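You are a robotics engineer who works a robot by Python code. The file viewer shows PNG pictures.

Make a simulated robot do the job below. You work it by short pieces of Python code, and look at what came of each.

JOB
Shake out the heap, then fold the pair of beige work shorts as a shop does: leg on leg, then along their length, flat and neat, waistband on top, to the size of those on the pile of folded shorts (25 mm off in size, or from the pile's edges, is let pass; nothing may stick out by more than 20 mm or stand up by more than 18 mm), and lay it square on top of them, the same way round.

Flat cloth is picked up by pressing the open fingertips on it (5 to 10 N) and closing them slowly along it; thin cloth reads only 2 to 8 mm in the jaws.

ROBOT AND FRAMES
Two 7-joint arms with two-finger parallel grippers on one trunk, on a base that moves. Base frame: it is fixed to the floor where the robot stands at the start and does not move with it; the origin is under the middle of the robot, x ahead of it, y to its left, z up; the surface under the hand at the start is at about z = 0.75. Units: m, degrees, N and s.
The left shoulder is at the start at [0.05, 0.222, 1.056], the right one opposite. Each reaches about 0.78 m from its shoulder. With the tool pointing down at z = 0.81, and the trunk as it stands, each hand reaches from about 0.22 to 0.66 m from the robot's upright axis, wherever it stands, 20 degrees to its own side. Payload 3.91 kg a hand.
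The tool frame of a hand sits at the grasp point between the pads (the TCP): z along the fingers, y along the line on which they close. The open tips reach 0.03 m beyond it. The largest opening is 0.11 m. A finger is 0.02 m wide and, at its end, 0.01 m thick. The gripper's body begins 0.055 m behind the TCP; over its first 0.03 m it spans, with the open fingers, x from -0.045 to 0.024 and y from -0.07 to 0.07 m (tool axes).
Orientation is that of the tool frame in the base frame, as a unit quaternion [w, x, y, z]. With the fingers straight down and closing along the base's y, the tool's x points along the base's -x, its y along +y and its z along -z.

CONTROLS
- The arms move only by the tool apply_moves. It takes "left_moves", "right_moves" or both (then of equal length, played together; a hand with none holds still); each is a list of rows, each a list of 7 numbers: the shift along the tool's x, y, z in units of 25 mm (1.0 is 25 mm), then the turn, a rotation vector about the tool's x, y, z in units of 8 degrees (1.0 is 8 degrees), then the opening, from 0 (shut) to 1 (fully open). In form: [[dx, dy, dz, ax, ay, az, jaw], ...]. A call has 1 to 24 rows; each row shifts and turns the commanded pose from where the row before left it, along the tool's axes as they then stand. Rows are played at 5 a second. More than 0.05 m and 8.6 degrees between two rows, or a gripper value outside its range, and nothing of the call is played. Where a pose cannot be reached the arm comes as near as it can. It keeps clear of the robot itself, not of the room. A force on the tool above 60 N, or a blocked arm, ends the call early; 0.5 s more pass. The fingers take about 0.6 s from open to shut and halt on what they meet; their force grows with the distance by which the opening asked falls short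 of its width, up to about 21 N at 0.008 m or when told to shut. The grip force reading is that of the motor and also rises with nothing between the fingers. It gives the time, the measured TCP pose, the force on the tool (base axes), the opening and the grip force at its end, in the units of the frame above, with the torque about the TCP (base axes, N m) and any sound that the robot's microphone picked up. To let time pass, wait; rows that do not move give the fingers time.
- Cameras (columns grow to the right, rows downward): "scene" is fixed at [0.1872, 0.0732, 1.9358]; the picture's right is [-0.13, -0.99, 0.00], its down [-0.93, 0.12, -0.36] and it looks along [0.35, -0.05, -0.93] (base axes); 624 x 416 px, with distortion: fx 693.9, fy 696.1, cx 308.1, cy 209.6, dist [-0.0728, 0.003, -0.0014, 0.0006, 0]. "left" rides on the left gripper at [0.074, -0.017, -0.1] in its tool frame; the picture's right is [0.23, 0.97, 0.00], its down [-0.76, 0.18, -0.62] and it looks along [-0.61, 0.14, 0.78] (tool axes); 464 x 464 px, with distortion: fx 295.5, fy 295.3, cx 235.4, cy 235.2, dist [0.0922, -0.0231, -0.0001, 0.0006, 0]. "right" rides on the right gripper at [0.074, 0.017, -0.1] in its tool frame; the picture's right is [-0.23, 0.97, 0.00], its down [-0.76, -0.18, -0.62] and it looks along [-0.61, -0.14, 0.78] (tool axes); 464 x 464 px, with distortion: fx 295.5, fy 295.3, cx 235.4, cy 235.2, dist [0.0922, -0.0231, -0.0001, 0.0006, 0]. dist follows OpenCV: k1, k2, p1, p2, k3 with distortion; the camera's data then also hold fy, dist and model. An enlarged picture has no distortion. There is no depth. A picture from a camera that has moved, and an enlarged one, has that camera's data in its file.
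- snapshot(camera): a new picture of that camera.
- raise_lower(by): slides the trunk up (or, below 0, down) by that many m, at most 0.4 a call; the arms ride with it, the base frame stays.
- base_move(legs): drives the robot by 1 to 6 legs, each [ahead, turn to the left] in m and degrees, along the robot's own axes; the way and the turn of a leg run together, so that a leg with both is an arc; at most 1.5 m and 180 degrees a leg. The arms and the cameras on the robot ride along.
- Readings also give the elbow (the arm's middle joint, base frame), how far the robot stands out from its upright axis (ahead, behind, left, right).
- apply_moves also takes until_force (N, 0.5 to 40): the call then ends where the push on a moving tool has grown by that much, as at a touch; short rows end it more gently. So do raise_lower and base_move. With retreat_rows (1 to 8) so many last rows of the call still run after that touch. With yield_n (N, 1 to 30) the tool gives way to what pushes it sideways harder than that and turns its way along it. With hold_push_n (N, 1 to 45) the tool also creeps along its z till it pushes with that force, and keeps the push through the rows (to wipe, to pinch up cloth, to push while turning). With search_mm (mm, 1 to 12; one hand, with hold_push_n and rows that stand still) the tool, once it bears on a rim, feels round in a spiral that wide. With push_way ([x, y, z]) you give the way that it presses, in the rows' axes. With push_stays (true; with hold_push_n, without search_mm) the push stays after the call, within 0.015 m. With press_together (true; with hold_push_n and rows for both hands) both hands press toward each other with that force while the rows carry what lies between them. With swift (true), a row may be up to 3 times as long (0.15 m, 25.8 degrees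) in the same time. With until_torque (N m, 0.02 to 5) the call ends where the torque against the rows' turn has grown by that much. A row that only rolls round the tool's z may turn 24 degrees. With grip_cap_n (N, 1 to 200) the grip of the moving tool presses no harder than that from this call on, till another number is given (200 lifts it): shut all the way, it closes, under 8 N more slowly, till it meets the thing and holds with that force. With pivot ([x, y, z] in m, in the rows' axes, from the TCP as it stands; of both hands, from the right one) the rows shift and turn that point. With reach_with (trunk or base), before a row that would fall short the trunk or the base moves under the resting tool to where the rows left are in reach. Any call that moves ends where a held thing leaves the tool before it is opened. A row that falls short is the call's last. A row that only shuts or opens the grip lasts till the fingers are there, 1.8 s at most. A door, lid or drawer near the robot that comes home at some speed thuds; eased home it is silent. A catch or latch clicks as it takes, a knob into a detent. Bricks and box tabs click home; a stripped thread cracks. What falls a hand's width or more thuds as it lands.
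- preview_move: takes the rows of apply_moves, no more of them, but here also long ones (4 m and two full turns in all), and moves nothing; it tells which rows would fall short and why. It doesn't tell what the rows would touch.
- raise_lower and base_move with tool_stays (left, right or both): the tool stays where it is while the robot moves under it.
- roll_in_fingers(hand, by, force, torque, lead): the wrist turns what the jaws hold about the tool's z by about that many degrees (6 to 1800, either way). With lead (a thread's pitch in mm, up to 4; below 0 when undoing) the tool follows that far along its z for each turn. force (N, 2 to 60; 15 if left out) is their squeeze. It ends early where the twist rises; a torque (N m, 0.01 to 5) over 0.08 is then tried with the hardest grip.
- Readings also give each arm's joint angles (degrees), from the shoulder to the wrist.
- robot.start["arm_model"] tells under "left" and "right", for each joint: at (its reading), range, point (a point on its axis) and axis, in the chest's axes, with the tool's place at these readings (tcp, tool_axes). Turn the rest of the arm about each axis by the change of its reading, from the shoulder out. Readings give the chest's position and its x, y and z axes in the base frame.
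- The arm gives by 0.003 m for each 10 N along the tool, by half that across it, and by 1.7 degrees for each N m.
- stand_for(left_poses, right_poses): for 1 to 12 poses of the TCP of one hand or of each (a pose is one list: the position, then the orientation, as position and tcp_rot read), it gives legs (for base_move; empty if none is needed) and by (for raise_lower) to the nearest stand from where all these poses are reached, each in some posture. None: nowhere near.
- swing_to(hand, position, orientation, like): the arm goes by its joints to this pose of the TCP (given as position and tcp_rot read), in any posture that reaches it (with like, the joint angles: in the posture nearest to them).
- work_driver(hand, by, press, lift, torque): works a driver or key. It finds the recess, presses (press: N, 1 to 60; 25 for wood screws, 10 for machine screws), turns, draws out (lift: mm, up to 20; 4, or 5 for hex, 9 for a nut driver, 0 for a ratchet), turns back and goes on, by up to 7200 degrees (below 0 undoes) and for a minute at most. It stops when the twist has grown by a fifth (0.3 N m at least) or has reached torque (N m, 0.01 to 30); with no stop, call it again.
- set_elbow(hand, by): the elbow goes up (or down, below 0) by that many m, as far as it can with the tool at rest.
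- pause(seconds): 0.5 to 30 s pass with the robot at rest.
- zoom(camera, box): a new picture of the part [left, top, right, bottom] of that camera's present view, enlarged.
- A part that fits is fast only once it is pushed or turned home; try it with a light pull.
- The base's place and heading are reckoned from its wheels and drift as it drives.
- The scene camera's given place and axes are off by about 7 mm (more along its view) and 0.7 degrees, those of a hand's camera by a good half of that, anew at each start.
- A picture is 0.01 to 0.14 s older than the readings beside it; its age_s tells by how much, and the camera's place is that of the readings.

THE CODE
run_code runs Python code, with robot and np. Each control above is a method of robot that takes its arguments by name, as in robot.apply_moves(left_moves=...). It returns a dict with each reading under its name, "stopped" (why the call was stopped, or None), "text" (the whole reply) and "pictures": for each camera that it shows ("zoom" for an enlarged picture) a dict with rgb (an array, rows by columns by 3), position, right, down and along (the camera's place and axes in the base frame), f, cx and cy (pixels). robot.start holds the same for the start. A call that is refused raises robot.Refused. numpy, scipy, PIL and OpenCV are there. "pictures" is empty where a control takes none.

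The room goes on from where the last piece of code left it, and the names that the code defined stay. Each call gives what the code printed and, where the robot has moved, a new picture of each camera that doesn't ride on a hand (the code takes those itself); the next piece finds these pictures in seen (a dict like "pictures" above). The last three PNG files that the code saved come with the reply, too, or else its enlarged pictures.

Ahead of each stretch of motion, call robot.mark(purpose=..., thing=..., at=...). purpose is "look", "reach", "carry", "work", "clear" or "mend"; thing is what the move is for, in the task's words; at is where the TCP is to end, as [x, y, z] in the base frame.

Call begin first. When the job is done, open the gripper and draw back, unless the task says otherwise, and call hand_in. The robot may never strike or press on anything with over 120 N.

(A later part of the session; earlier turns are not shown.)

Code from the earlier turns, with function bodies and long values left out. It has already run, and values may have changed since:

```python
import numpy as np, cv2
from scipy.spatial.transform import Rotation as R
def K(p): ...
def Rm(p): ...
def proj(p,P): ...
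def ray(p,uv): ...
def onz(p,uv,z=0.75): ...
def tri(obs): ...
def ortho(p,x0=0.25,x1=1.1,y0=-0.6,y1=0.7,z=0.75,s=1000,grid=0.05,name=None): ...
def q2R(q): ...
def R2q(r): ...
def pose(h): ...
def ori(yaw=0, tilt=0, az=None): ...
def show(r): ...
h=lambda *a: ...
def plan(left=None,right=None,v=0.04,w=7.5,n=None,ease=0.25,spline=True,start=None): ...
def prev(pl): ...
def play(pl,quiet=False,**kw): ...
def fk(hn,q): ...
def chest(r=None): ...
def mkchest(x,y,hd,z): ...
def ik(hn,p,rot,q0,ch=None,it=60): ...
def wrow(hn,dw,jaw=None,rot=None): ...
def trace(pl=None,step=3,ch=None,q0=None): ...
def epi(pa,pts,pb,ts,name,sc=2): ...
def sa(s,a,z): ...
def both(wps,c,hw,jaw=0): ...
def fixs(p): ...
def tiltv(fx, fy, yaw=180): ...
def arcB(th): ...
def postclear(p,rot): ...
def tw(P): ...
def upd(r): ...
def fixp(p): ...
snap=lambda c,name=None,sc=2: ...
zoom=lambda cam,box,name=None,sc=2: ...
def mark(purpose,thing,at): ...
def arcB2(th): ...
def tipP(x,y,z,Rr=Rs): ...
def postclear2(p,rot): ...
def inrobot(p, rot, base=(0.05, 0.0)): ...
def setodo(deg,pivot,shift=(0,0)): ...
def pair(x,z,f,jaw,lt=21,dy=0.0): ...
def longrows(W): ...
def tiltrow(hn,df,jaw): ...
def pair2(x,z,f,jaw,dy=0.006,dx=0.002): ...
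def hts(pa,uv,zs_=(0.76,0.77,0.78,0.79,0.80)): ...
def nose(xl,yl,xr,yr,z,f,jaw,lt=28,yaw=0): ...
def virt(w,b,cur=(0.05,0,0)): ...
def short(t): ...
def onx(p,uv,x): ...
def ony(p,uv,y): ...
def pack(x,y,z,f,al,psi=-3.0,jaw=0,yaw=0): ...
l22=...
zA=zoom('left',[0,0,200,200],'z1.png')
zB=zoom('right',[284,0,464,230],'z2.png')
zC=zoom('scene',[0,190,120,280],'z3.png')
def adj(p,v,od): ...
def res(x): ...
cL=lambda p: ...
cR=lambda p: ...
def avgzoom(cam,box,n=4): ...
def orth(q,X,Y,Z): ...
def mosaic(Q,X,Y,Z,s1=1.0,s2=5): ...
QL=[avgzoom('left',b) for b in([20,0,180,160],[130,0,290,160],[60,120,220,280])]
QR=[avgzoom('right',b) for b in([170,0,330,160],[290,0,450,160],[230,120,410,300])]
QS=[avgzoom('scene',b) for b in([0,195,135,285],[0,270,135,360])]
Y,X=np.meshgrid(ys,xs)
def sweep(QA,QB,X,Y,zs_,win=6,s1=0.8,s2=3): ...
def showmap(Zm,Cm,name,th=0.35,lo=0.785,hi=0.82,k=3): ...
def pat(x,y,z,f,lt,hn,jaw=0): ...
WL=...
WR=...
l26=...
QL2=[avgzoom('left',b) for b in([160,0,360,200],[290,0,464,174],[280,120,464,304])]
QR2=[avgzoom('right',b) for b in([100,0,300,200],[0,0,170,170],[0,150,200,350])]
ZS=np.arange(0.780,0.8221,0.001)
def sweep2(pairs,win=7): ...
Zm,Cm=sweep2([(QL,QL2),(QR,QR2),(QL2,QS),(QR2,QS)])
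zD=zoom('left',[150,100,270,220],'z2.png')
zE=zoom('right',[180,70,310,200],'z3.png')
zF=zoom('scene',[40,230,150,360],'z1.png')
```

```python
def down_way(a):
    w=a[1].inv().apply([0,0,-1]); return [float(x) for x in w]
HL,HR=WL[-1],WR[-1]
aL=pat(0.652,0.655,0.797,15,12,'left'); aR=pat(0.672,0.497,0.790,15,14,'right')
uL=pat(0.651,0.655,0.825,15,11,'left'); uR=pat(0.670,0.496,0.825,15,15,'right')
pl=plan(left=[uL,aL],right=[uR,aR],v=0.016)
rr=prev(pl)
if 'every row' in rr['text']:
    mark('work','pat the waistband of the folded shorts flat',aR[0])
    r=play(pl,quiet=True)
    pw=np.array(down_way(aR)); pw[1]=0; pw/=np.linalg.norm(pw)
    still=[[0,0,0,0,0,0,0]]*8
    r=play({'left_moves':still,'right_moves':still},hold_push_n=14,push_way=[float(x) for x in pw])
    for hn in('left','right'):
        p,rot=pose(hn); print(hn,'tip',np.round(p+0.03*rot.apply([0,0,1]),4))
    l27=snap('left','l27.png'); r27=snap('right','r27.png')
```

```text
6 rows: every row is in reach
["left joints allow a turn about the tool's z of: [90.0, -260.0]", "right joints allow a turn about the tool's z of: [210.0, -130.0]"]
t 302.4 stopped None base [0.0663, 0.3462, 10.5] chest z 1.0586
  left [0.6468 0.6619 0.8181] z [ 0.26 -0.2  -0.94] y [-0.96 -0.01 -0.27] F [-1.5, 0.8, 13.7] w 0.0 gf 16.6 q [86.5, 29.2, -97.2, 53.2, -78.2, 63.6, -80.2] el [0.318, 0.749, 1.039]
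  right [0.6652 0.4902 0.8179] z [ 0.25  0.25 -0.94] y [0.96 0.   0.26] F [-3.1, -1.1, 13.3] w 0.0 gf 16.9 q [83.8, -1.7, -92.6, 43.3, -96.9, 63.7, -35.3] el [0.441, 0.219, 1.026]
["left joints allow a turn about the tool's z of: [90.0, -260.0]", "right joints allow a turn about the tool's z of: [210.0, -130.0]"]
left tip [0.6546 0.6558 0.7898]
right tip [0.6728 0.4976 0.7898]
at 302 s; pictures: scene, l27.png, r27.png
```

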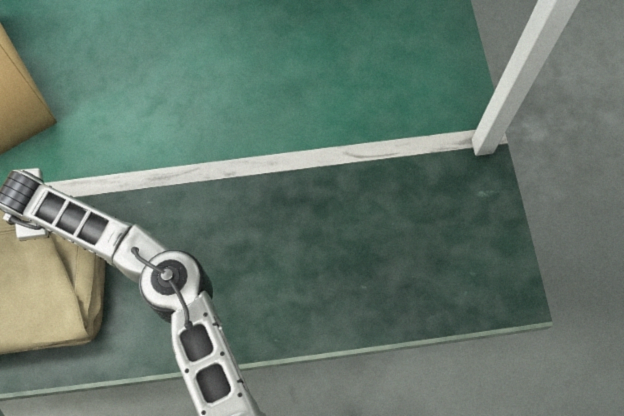

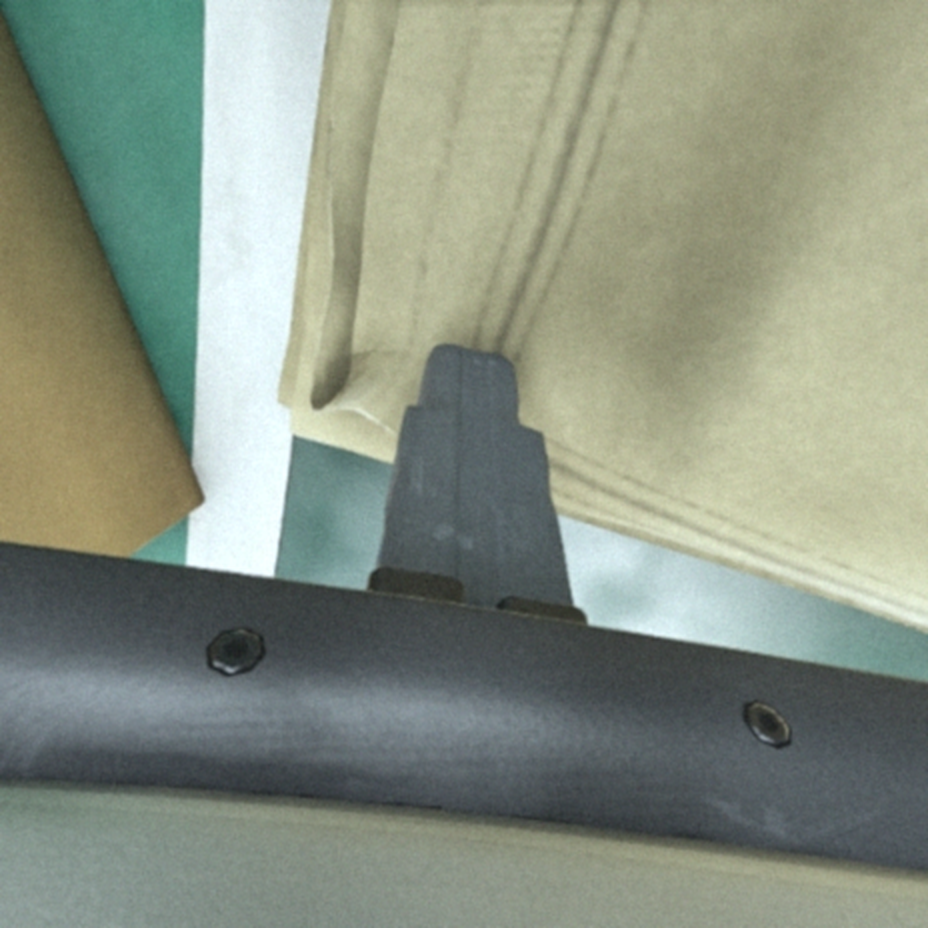

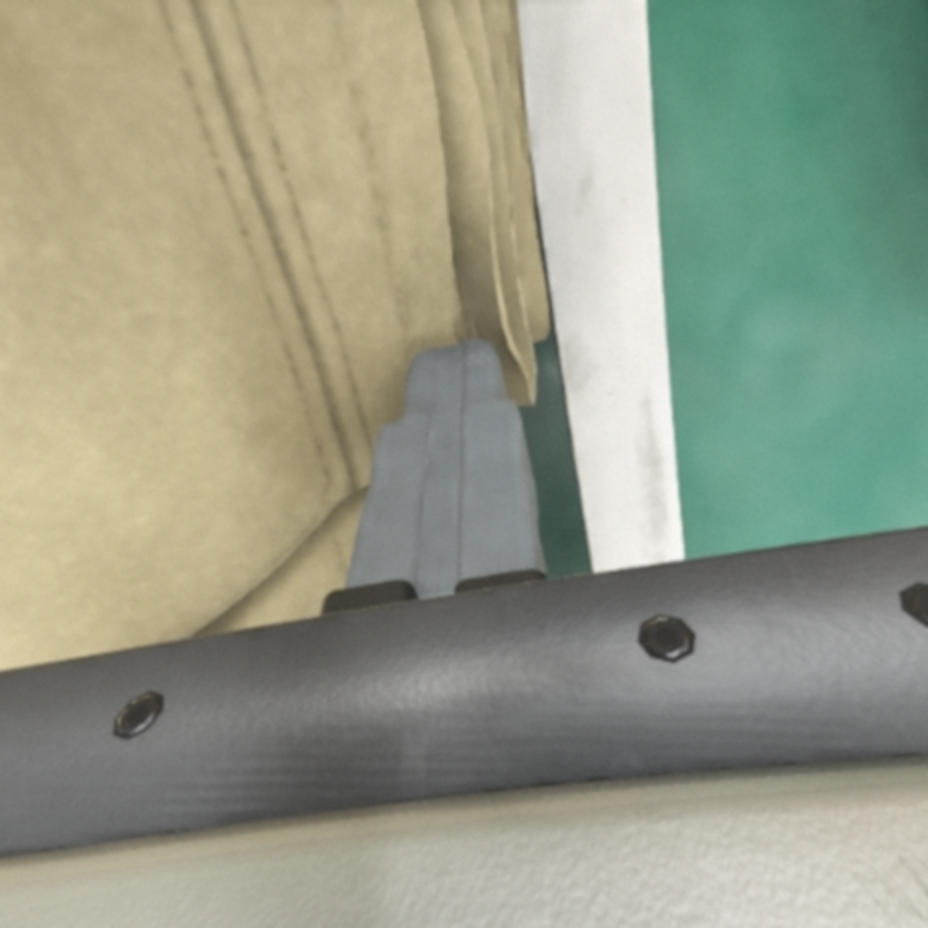

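```python
WL=[pat(0.652,0.655,0.83,14,11,'left',0),pat(0.565,0.655,0.845,3,10,'left',0.35)]
WR=[pat(0.670,0.497,0.835,14,14,'right',0),pat(0.565,0.466,0.845,3,12,'right',0.35)]
pl=plan(left=WL,right=WR,v=0.022)
rr=prev(pl)
if 'every row' in rr['text']:
    mark('reach','side edges of the folded shorts',pat(0.565,0.466,0.795,3,12,'right')[0])
    r=play(pl)
    l28=snap('left','l28.png'); r28=snap('right','r28.png'); s28=zoom('scene',[0,190,135,280],'z3.png')
```

```text
9 rows: every row is in reach
t 304.7 stopped None base [0.0663, 0.3462, 10.5] chest z 1.0585
  left [0.5652 0.6608 0.8667] z [ 0.05 -0.17 -0.98] y [-1.    0.   -0.05] F [4.2, -0.4, -0.8] w 0.0386 gf 0.1 q [94.5, 39.3, -98.6, 73.4, -77.0, 78.9, -68.1] el [0.284, 0.789, 1.074]
  right [0.5647 0.4595 0.8665] z [ 0.05  0.21 -0.98] y [1.   0.   0.05] F [1.2, 0.0, -0.2] w 0.0389 gf 0.1 q [89.0, 11.8, -89.8, 74.9, -90.2, 77.6, -17.1] el [0.454, 0.15, 1.054]
["left joints allow a turn about the tool's z of: [100.0, -250.0]", "right joints allow a turn about the tool's z of: [190.0, -150.0]"]
at 305 s; pictures: scene, l28.png, r28.png, z3.png
```

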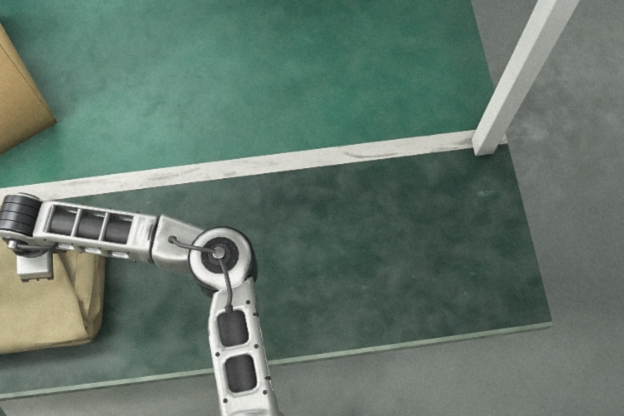

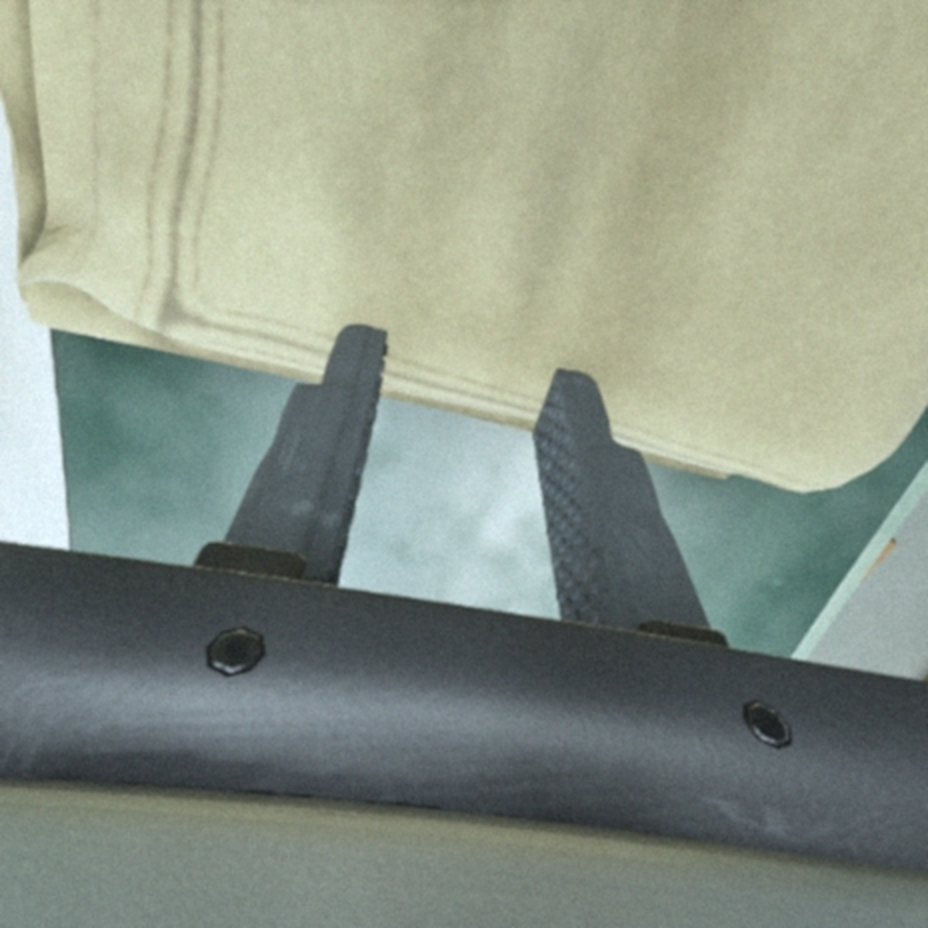

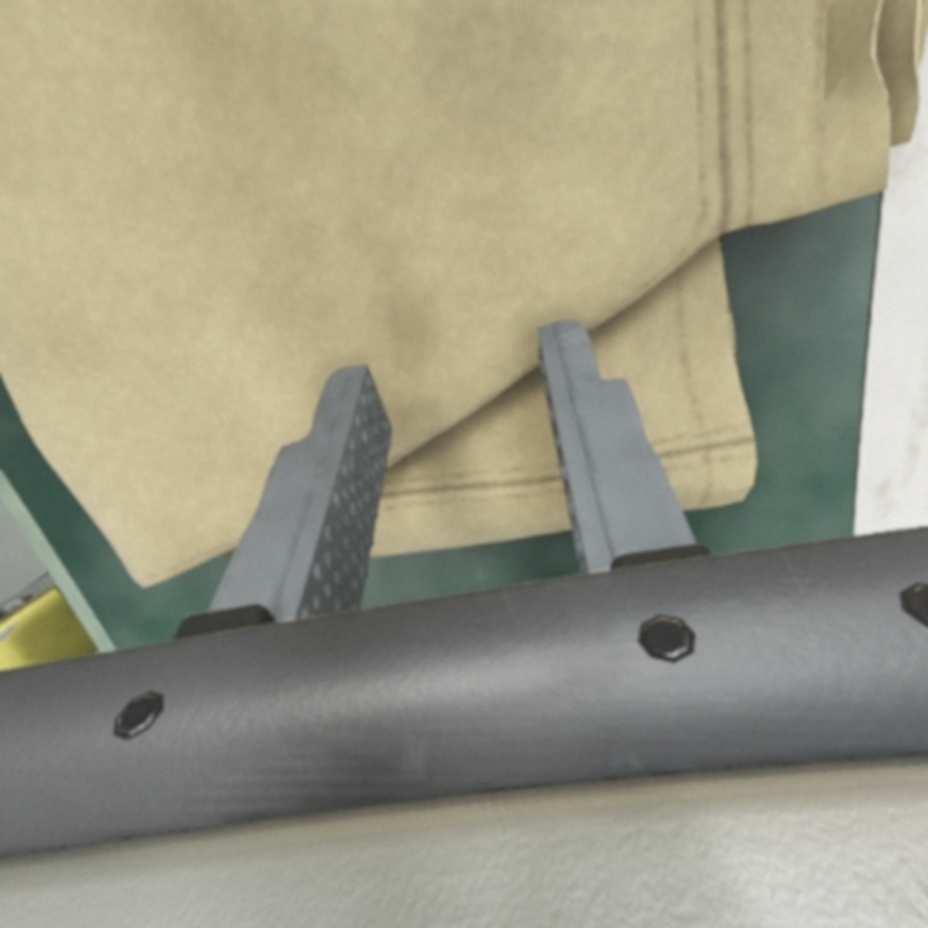

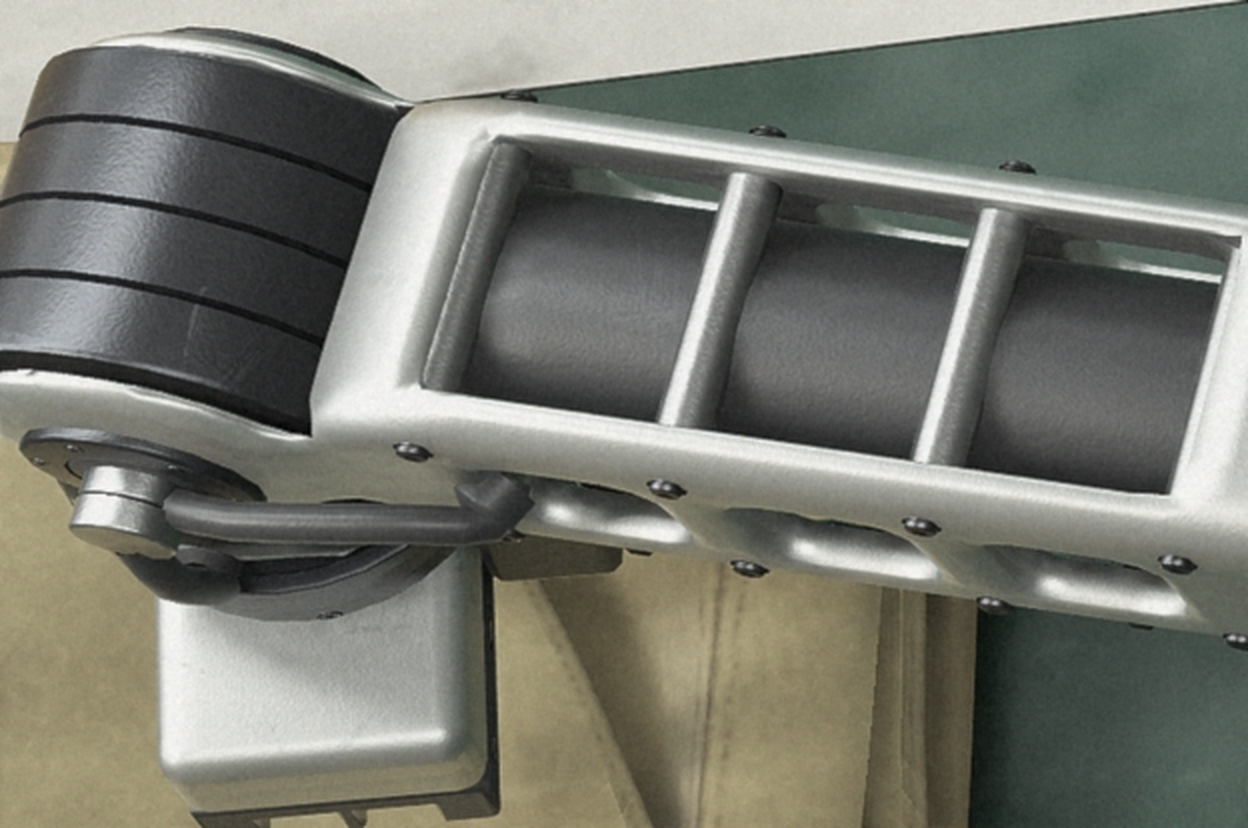

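```python
zG=zoom('right',[334,0,464,130],'z2.png'); zH=zoom('left',[0,70,130,200],'z3.png')
for nm,P,pic,c_ in(('R corner',[0.6772,0.4835,0.8141],zG,cR),('curl',[0.6667,0.517,0.8104],zG,cR),('seam end',[0.6415,0.4807,0.8048],zG,cR),('L tip',[0.6837,0.6635,0.8064],zH,cL)):
    print(nm,[np.round((proj(c_(pic),np.array(P)+[0,0,dz])[0]+0.25)*2).tolist() for dz in(0,-0.005,-0.01)])
QL3=[avgzoom('left',b,6) for b in([0,0,180,180],[140,0,320,180],[284,0,464,180],[284,100,464,280])]
QR3=[avgzoom('right',b,6) for b in([0,0,180,180],[140,0,320,180],[284,0,464,180],[0,130,180,310],[140,120,320,300],[260,120,440,300])]
Zm,Cm=sweep2([(QL2,QL3),(QR2,QR3),(QL,QL3),(QR,QR3),(QR3,QS),(QL3,QS)]); showmap(Zm,Cm,'z1.png',th=0.2)
```

```text
R corner [[781.0, 647.0], [737.0, 645.0], [696.0, 643.0]]
curl [[614.0, 113.0], [573.0, 128.0], [534.0, 141.0]]
seam end [[199.0, 799.0], [174.0, 793.0], [151.0, 787.0]]
L tip [[97.0, 500.0], [138.0, 488.0], [177.0, 475.0]]
at 305 s; pictures: z2.png, z3.png, z1.png
```

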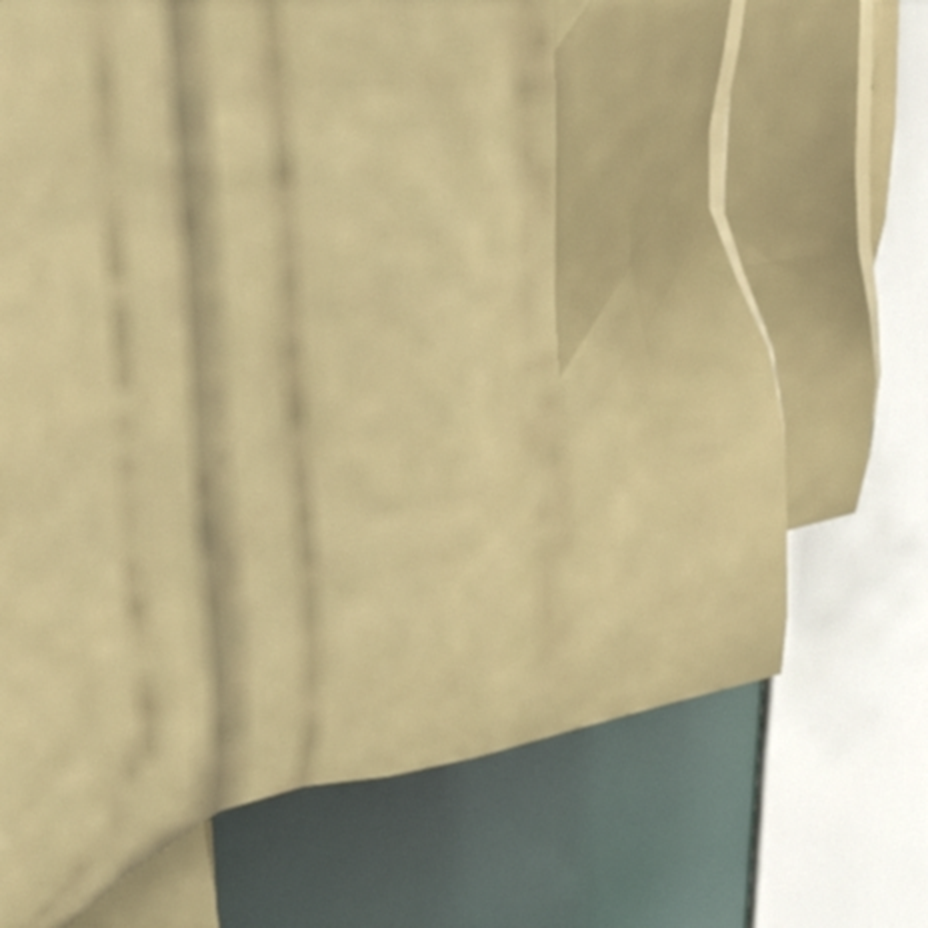

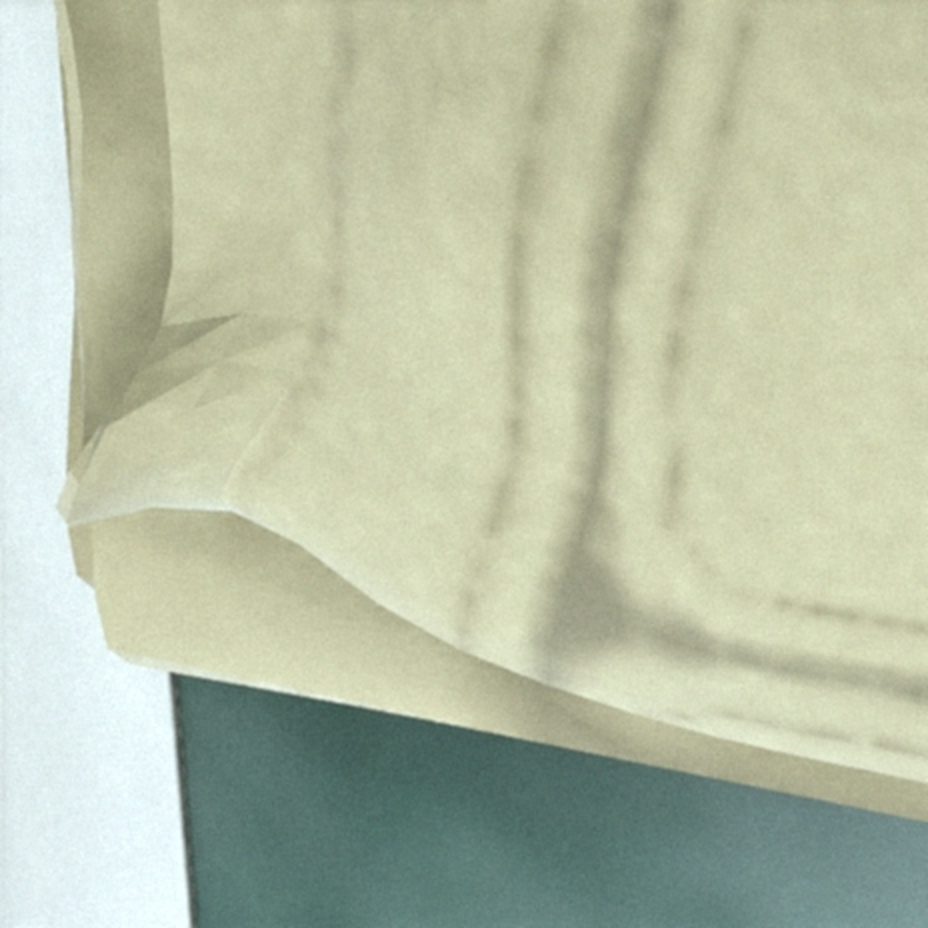

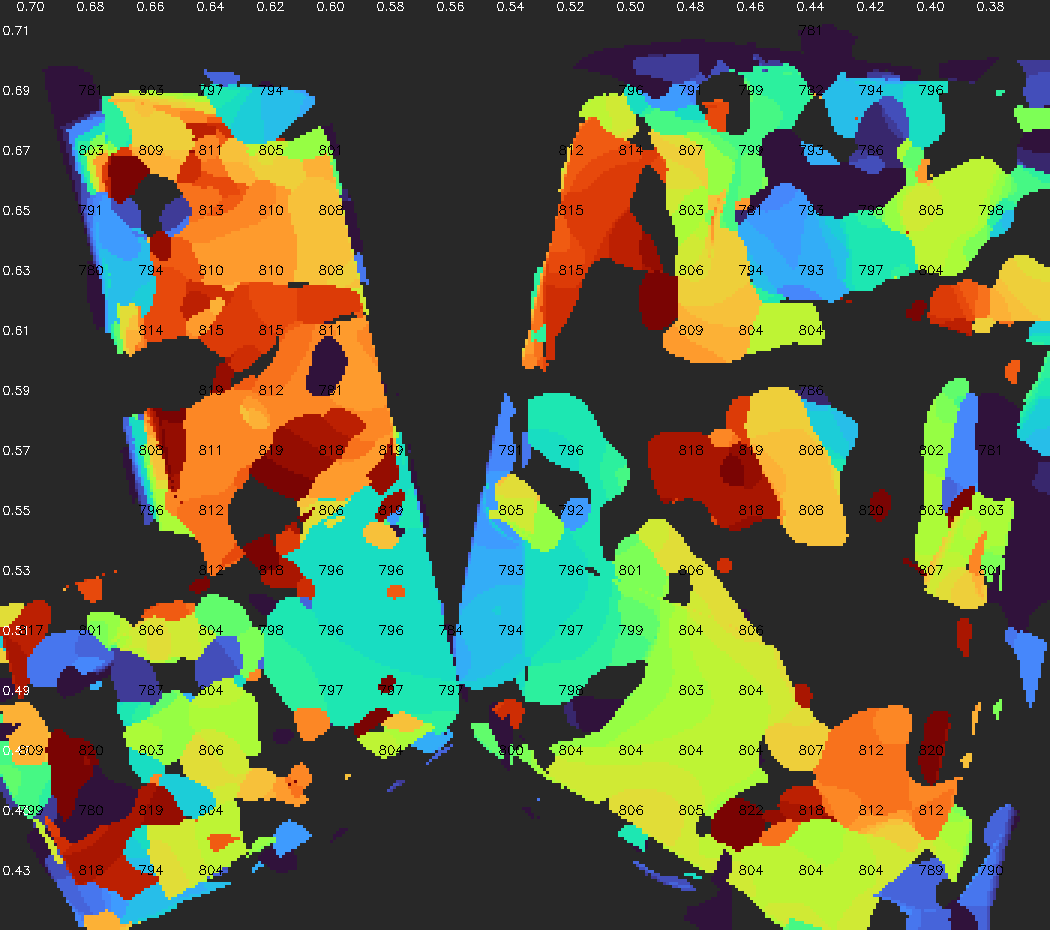

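```python
Er=np.array([h(720,237),h(660,283),h(597,328),h(535,368),h(460,420),h(392,462)])
Es=np.array([h(322,15),h(372,125),h(420,225),h(465,325),h(505,410),h(530,510),h(555,610),h(580,668)])
for z in(0.80,0.805,0.81):
    A=onz(zF,Es,z); B=onz(cR(r28),Er,z); print(z,np.round(B[:,:2],3).tolist(),np.round(B[:,1]-np.interp(B[:,0],A[::-1,0],A[::-1,1]),4))
A=onz(zF,Es,0.806); print(np.round(A[:,:2],3).tolist())
print('left edge',np.round(onz(cL(l28),[h(165,333),h(320,368),h(450,402),h(620,445),h(735,472),h(810,490),h(870,470)],0.797),3).tolist())
```

```text
0.8 [[0.644, 0.478], [0.627, 0.469], [0.608, 0.461], [0.588, 0.453], [0.561, 0.441], [0.536, 0.431]] [ 0.0032 -0.0041 -0.0052 -0.0051 -0.0057 -0.0054]
0.805 [[0.642, 0.479], [0.626, 0.471], [0.607, 0.462], [0.588, 0.454], [0.562, 0.443], [0.537, 0.433]] [ 0.0058 -0.0015 -0.0026 -0.0024 -0.003  -0.0027]
0.81 [[0.64, 0.48], [0.624, 0.472], [0.606, 0.463], [0.587, 0.456], [0.562, 0.445], [0.538, 0.435]] [ 0.0084  0.0011  0.0001  0.0002 -0.0003 -0.    ]
[[0.628, 0.473], [0.594, 0.459], [0.564, 0.447], [0.534, 0.435], [0.51, 0.425], [0.482, 0.418], [0.454, 0.412], [0.438, 0.406]]
left edge [[0.654, 0.673, 0.797], [0.608, 0.673, 0.797], [0.566, 0.675, 0.797], [0.508, 0.677, 0.797], [0.467, 0.678, 0.797], [0.44, 0.678, 0.797], [0.426, 0.667, 0.797]]
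at 305 s; pictures: none, as the robot has not moved
```

```python
def pat2(x,y,z,f,lt,hn,yaw=0,jaw=0.13):
    Rr=R.from_euler('y',-f,degrees=True)*R.from_euler('x',-lt if hn=='left' else lt,degrees=True)*ori((90 if hn=='left' else -90)+yaw,0,0)
    return (tipP(x,y,z,Rr),Rr,jaw)
PR=[(0.632,0.491,8,6,22),(0.586,0.472,3,4,22),(0.540,0.453,1,3,20),(0.496,0.437,1,3,15),(0.456,0.425,1,3,10)]
PL=[(0.618,0.657,9,15,0),(0.574,0.659,3,12,0),(0.532,0.661,1,9,0),(0.492,0.662,1,7,0),(0.454,0.661,1,6,0)]
def seq(P,hn,zd):
    W=[]
    for i,(x,y,f,lt,yw) in enumerate(P):
        W+=[pat2(x,y,0.826,f,lt,hn,yw),pat2(x,y,0.803,f,lt,hn,yw),pat2(x,y,zd,f,lt,hn,yw),pat2(x,y,zd,f,lt,hn,yw),pat2(x,y,zd,f,lt,hn,yw),pat2(x-0.001,y,0.806,f,lt,hn,yw),pat2(x-0.008,y-(0.003 if hn=='right' else 0),0.826,f,lt,hn,yw)]
    return W
WLp=seq(PL,'left',0.7875); WRp=seq(PR,'right',0.789)
def rows_from(W,hn,start):
    p,rot=start; out=[]
    for q,r2,j in W:
        out.append([float(v) for v in [*(rot.inv().apply(q-p)/0.025),*(np.degrees((rot.inv()*r2).as_rotvec())/8),j]]); p,rot=q,r2
    return out
pl0=plan(left=[WLp[0]],right=[WRp[0]],v=0.03)
al={'left_moves':pl0['left_moves']+rows_from(WLp[1:],'left',WLp[0][:2]),'right_moves':pl0['right_moves']+rows_from(WRp[1:],'right',WRp[0][:2])}
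print(len(al['left_moves']),max(np.linalg.norm(np.array(r_[:3]))*0.025 for k in al for r_ in al[k]),max(np.linalg.norm(np.array(r_[3:6]))*8 for k in al for r_ in al[k]))
print(short(robot.preview_move(**longrows([(WLp[i],WRp[i]) for i in range(2,35,7)]))['text'])); rr=prev(al)
```

```text
38 0.04006674979144623 7.183362031261513
OK
38 rows: every row is in reach
at 305 s; pictures: scene
```

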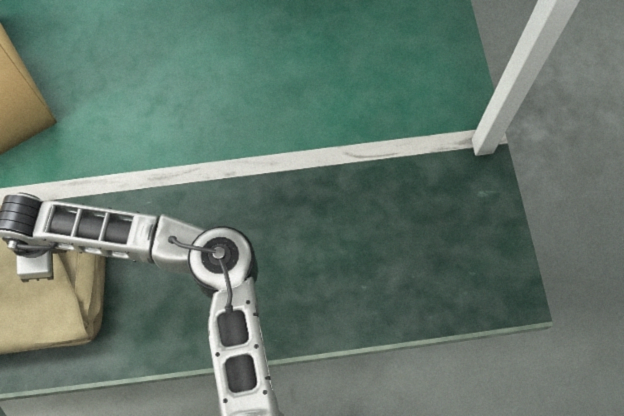

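```python
n0=len(pl0['left_moves'])
mark('work','pat the side edges of the folded shorts flat',WRp[-1][0])
cut=n0+4
r=play({k:v[:cut] for k,v in al.items()})
Fz=[r[hn+'_contact_force'][2] for hn in('left','right')]
l29=snap('left','l29.png'); r29=snap('right','r29.png')
for hn in('left','right'):
    p,rot=pose(hn); print(hn,'tip',np.round(p+0.03*rot.apply([0,0,1]),4))
```

```text
t 306.4 stopped None base [0.0663, 0.3462, 10.5] chest z 1.0589
  left [0.6139 0.6644 0.8196] z [ 0.15 -0.26 -0.95] y [-0.99  0.   -0.16] F [2.0, 1.6, 8.5] w 0.0146 gf 0.0 q [86.0, 33.3, -95.1, 57.9, -75.5, 70.2, -80.1] el [0.305, 0.766, 1.039]
  right [0.6283 0.4882 0.8218] z [ 0.14  0.11 -0.98] y [0.91 0.37 0.17] F [0.3, -0.8, 6.7] w 0.0138 gf 0.1 q [85.9, -4.5, -94.0, 44.0, -94.2, 75.2, -52.7] el [0.438, 0.233, 1.036]
["left joints allow a turn about the tool's z of: [90.0, -260.0]", "right joints allow a turn about the tool's z of: [220.0, -120.0]"]
left tip [0.6184 0.6566 0.791 ]
right tip [0.6326 0.4914 0.7923]
at 307 s; pictures: scene, l29.png, r29.png
```

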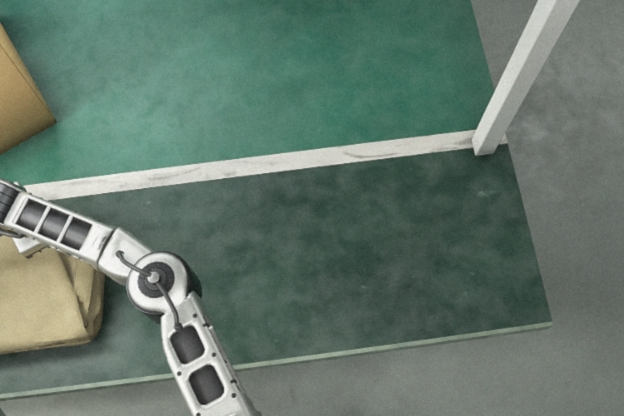

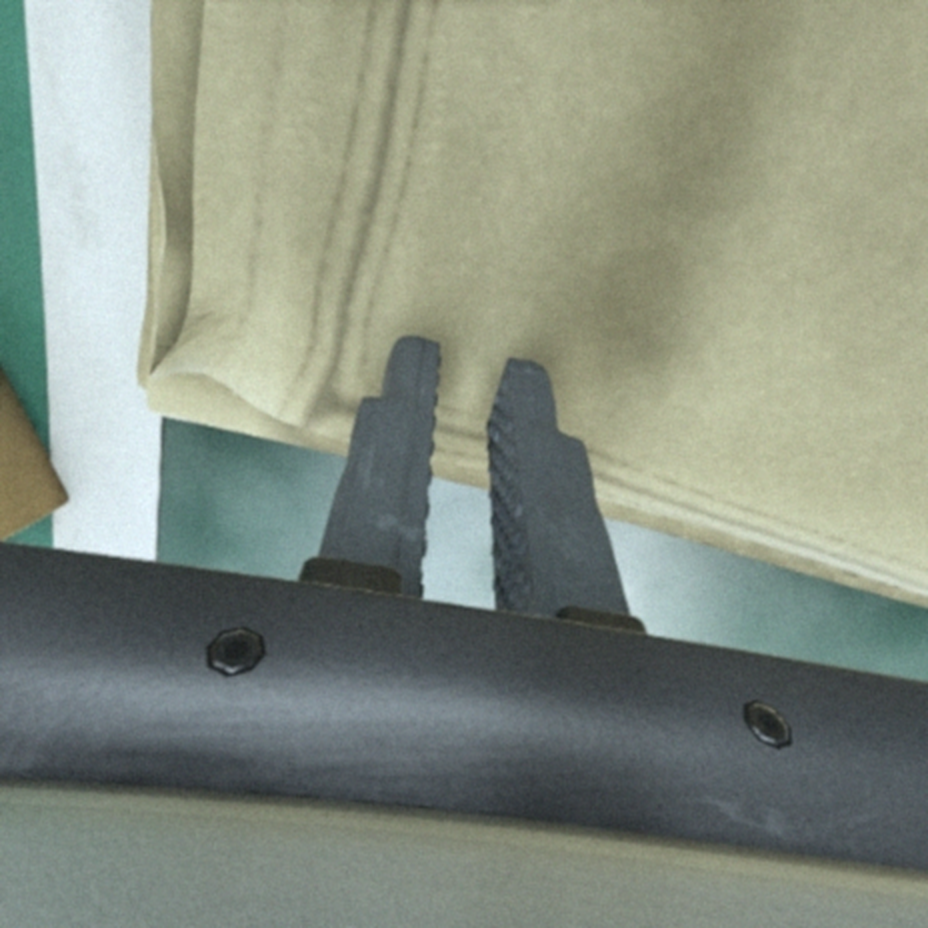

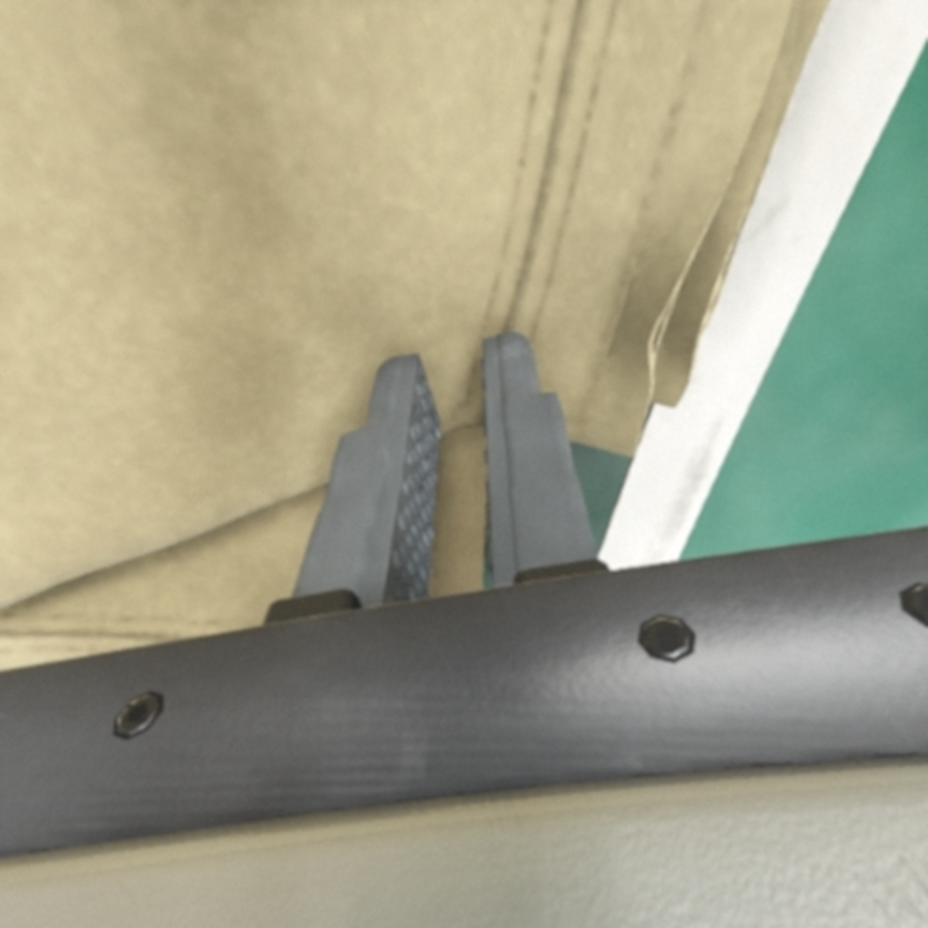

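```python
WLp2=WLp[:5]+seq(PL,'left',0.7865)[5:]; WRp2=WRp[:5]+seq(PR,'right',0.787)[5:]
al2={'left_moves':rows_from(WLp2[5:],'left',WLp2[4][:2]),'right_moves':rows_from(WRp2[5:],'right',WRp2[4][:2])}
r=play({k:v[:16] for k,v in al2.items()},quiet=True)
if not r['stopped']: r=play({k:v[16:] for k,v in al2.items()})
l30=snap('left','l30.png'); r30=snap('right','r30.png')
```

```text
["left joints allow a turn about the tool's z of: [110.0, -240.0]", "right joints allow a turn about the tool's z of: [200.0, -140.0]"]
t 313.5 stopped None base [0.0663, 0.3462, 10.5] chest z 1.0604
  left [0.4461 0.6646 0.8557] z [ 0.01 -0.11 -0.99] y [-1.   -0.   -0.01] F [2.0, -1.5, -1.5] w 0.0146 gf 0.1 q [97.3, 57.8, -102.2, 106.3, -83.5, 78.7, -53.0] el [0.205, 0.844, 1.078]
  right [0.4481 0.4207 0.8552] z [ 0.02  0.05 -1.  ] y [0.98 0.17 0.03] F [-0.7, -0.3, -0.9] w 0.014 gf 0.0 q [89.9, 17.1, -92.8, 102.7, -92.2, 84.4, -4.0] el [0.454, 0.123, 1.059]
["left joints allow a turn about the tool's z of: [120.0, -220.0]", "right joints allow a turn about the tool's z of: [170.0, -160.0]"]
at 313 s; pictures: scene, l30.png, r30.png
```

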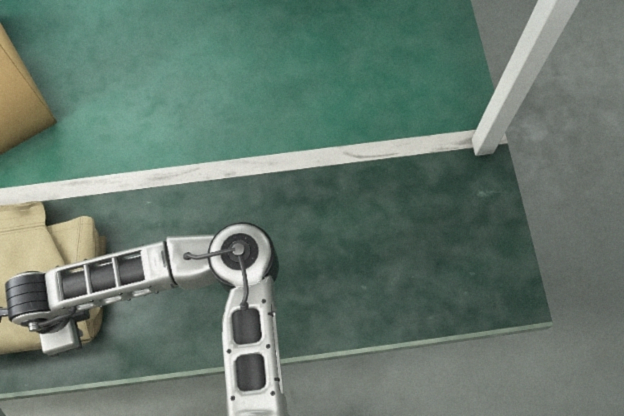

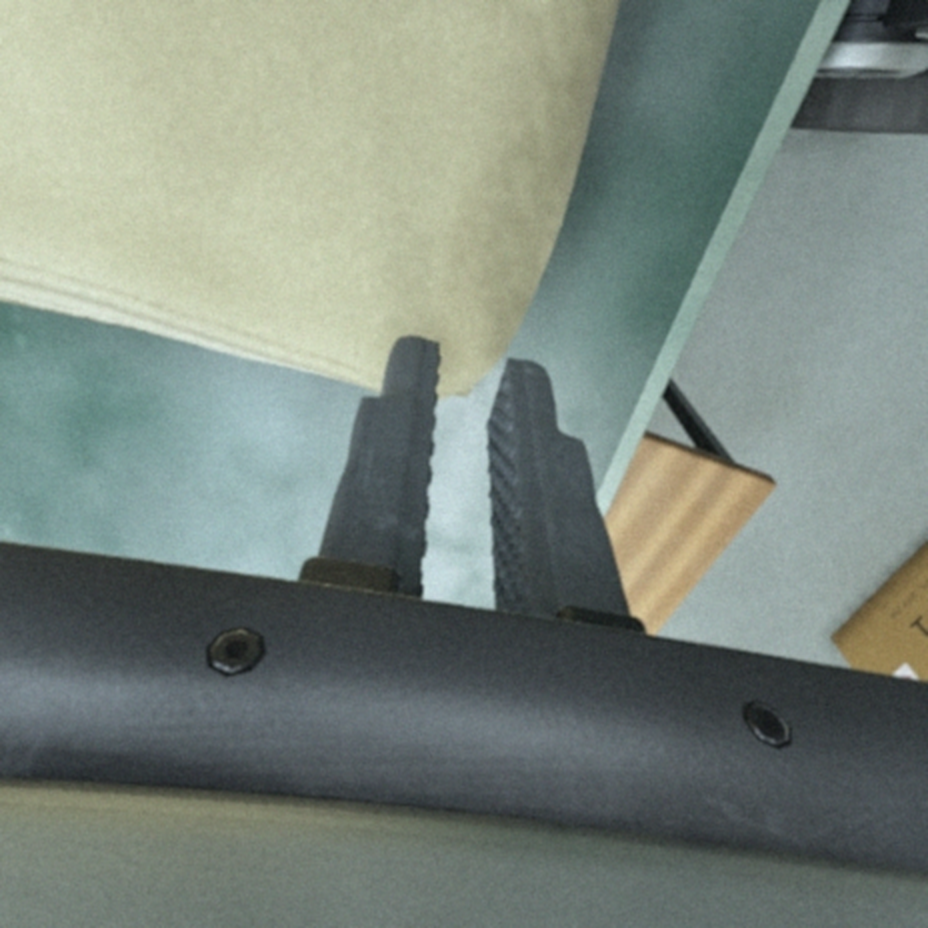

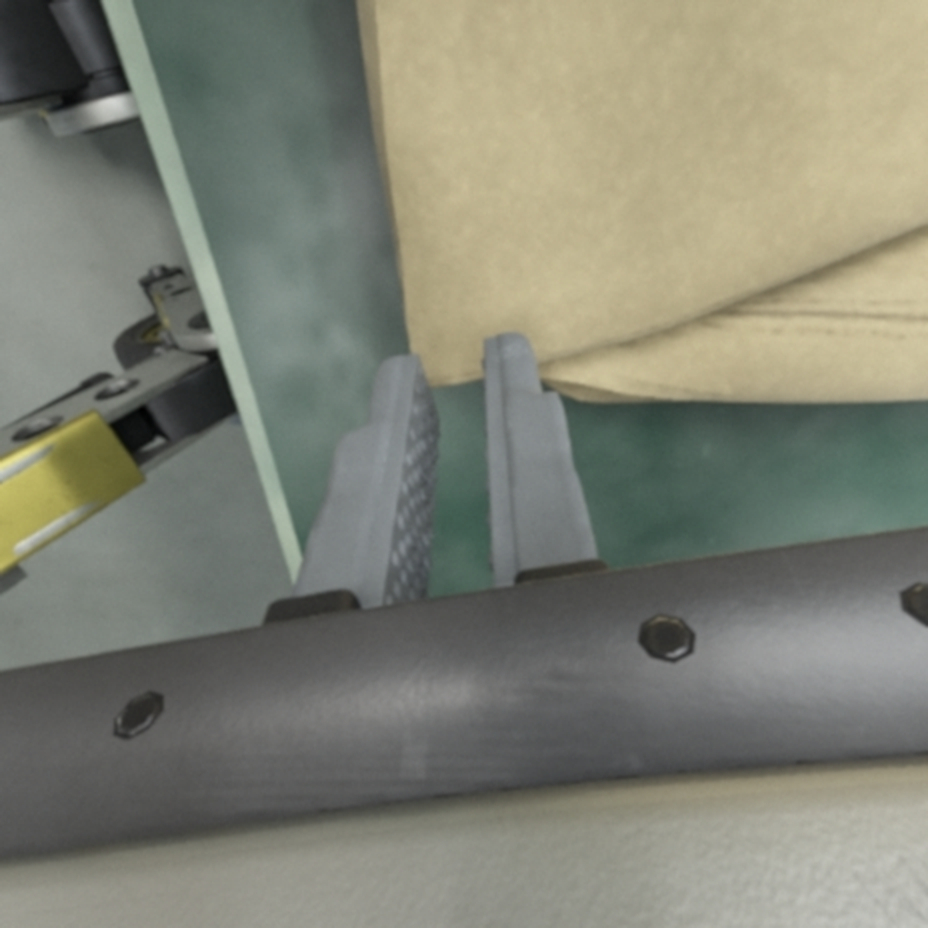

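```python
QL4=[avgzoom('left',b,6) for b in([0,0,180,180],[140,0,320,200])]
QR4=[avgzoom('right',b,6) for b in([170,0,370,200],[284,0,464,200])]
QS4=[avgzoom('scene',b,6) for b in([0,190,135,280],)]
zs4=zoom('scene',[0,190,135,280])
WL=[pat2(0.425,0.655,0.835,20,12,'left',0,0.4),pat2(0.40,0.635,0.825,44,18,'left',0,0.7)]
WR=[pat2(0.43,0.435,0.835,20,8,'right',5,0.4),pat2(0.405,0.46,0.825,44,12,'right',0,0.7)]
pl=plan(left=WL,right=WR,v=0.03)
rr=prev(pl)
if 'every row' in rr['text']:
    mark('clear','folded shorts on the pile',WR[-1][0])
    r=play(pl)
    l31=snap('left','l31.png'); r31=snap('right','r31.png'); s31=zoom('scene',[0,180,170,370],'z1.png')
```

```text
8 rows: every row is in reach
t 315.6 stopped None base [0.0663, 0.3462, 10.5] chest z 1.0588
  left [0.3804 0.6436 0.8459] z [ 0.66 -0.31 -0.68] y [-0.72  0.   -0.69] F [2.9, -0.7, 1.1] w 0.0767 gf 0.0 q [84.3, 91.7, -106.7, 140.8, -129.5, 32.1, -42.5] el [0.033, 0.871, 1.052]
  right [0.3846 0.4542 0.8469] z [ 0.68  0.2  -0.71] y [ 0.72 -0.    0.69] F [0.4, -1.8, -0.4] w 0.077 gf 0.0 q [93.5, -1.1, -108.9, 125.2, -136.2, 97.6, 46.1] el [0.444, 0.215, 1.07]
["left joints allow a turn about the tool's z of: [130.0, -210.0]", "right joints allow a turn about the tool's z of: [150.0, -150.0]"]
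at 316 s; pictures: scene, l31.png, r31.png, z1.png
```

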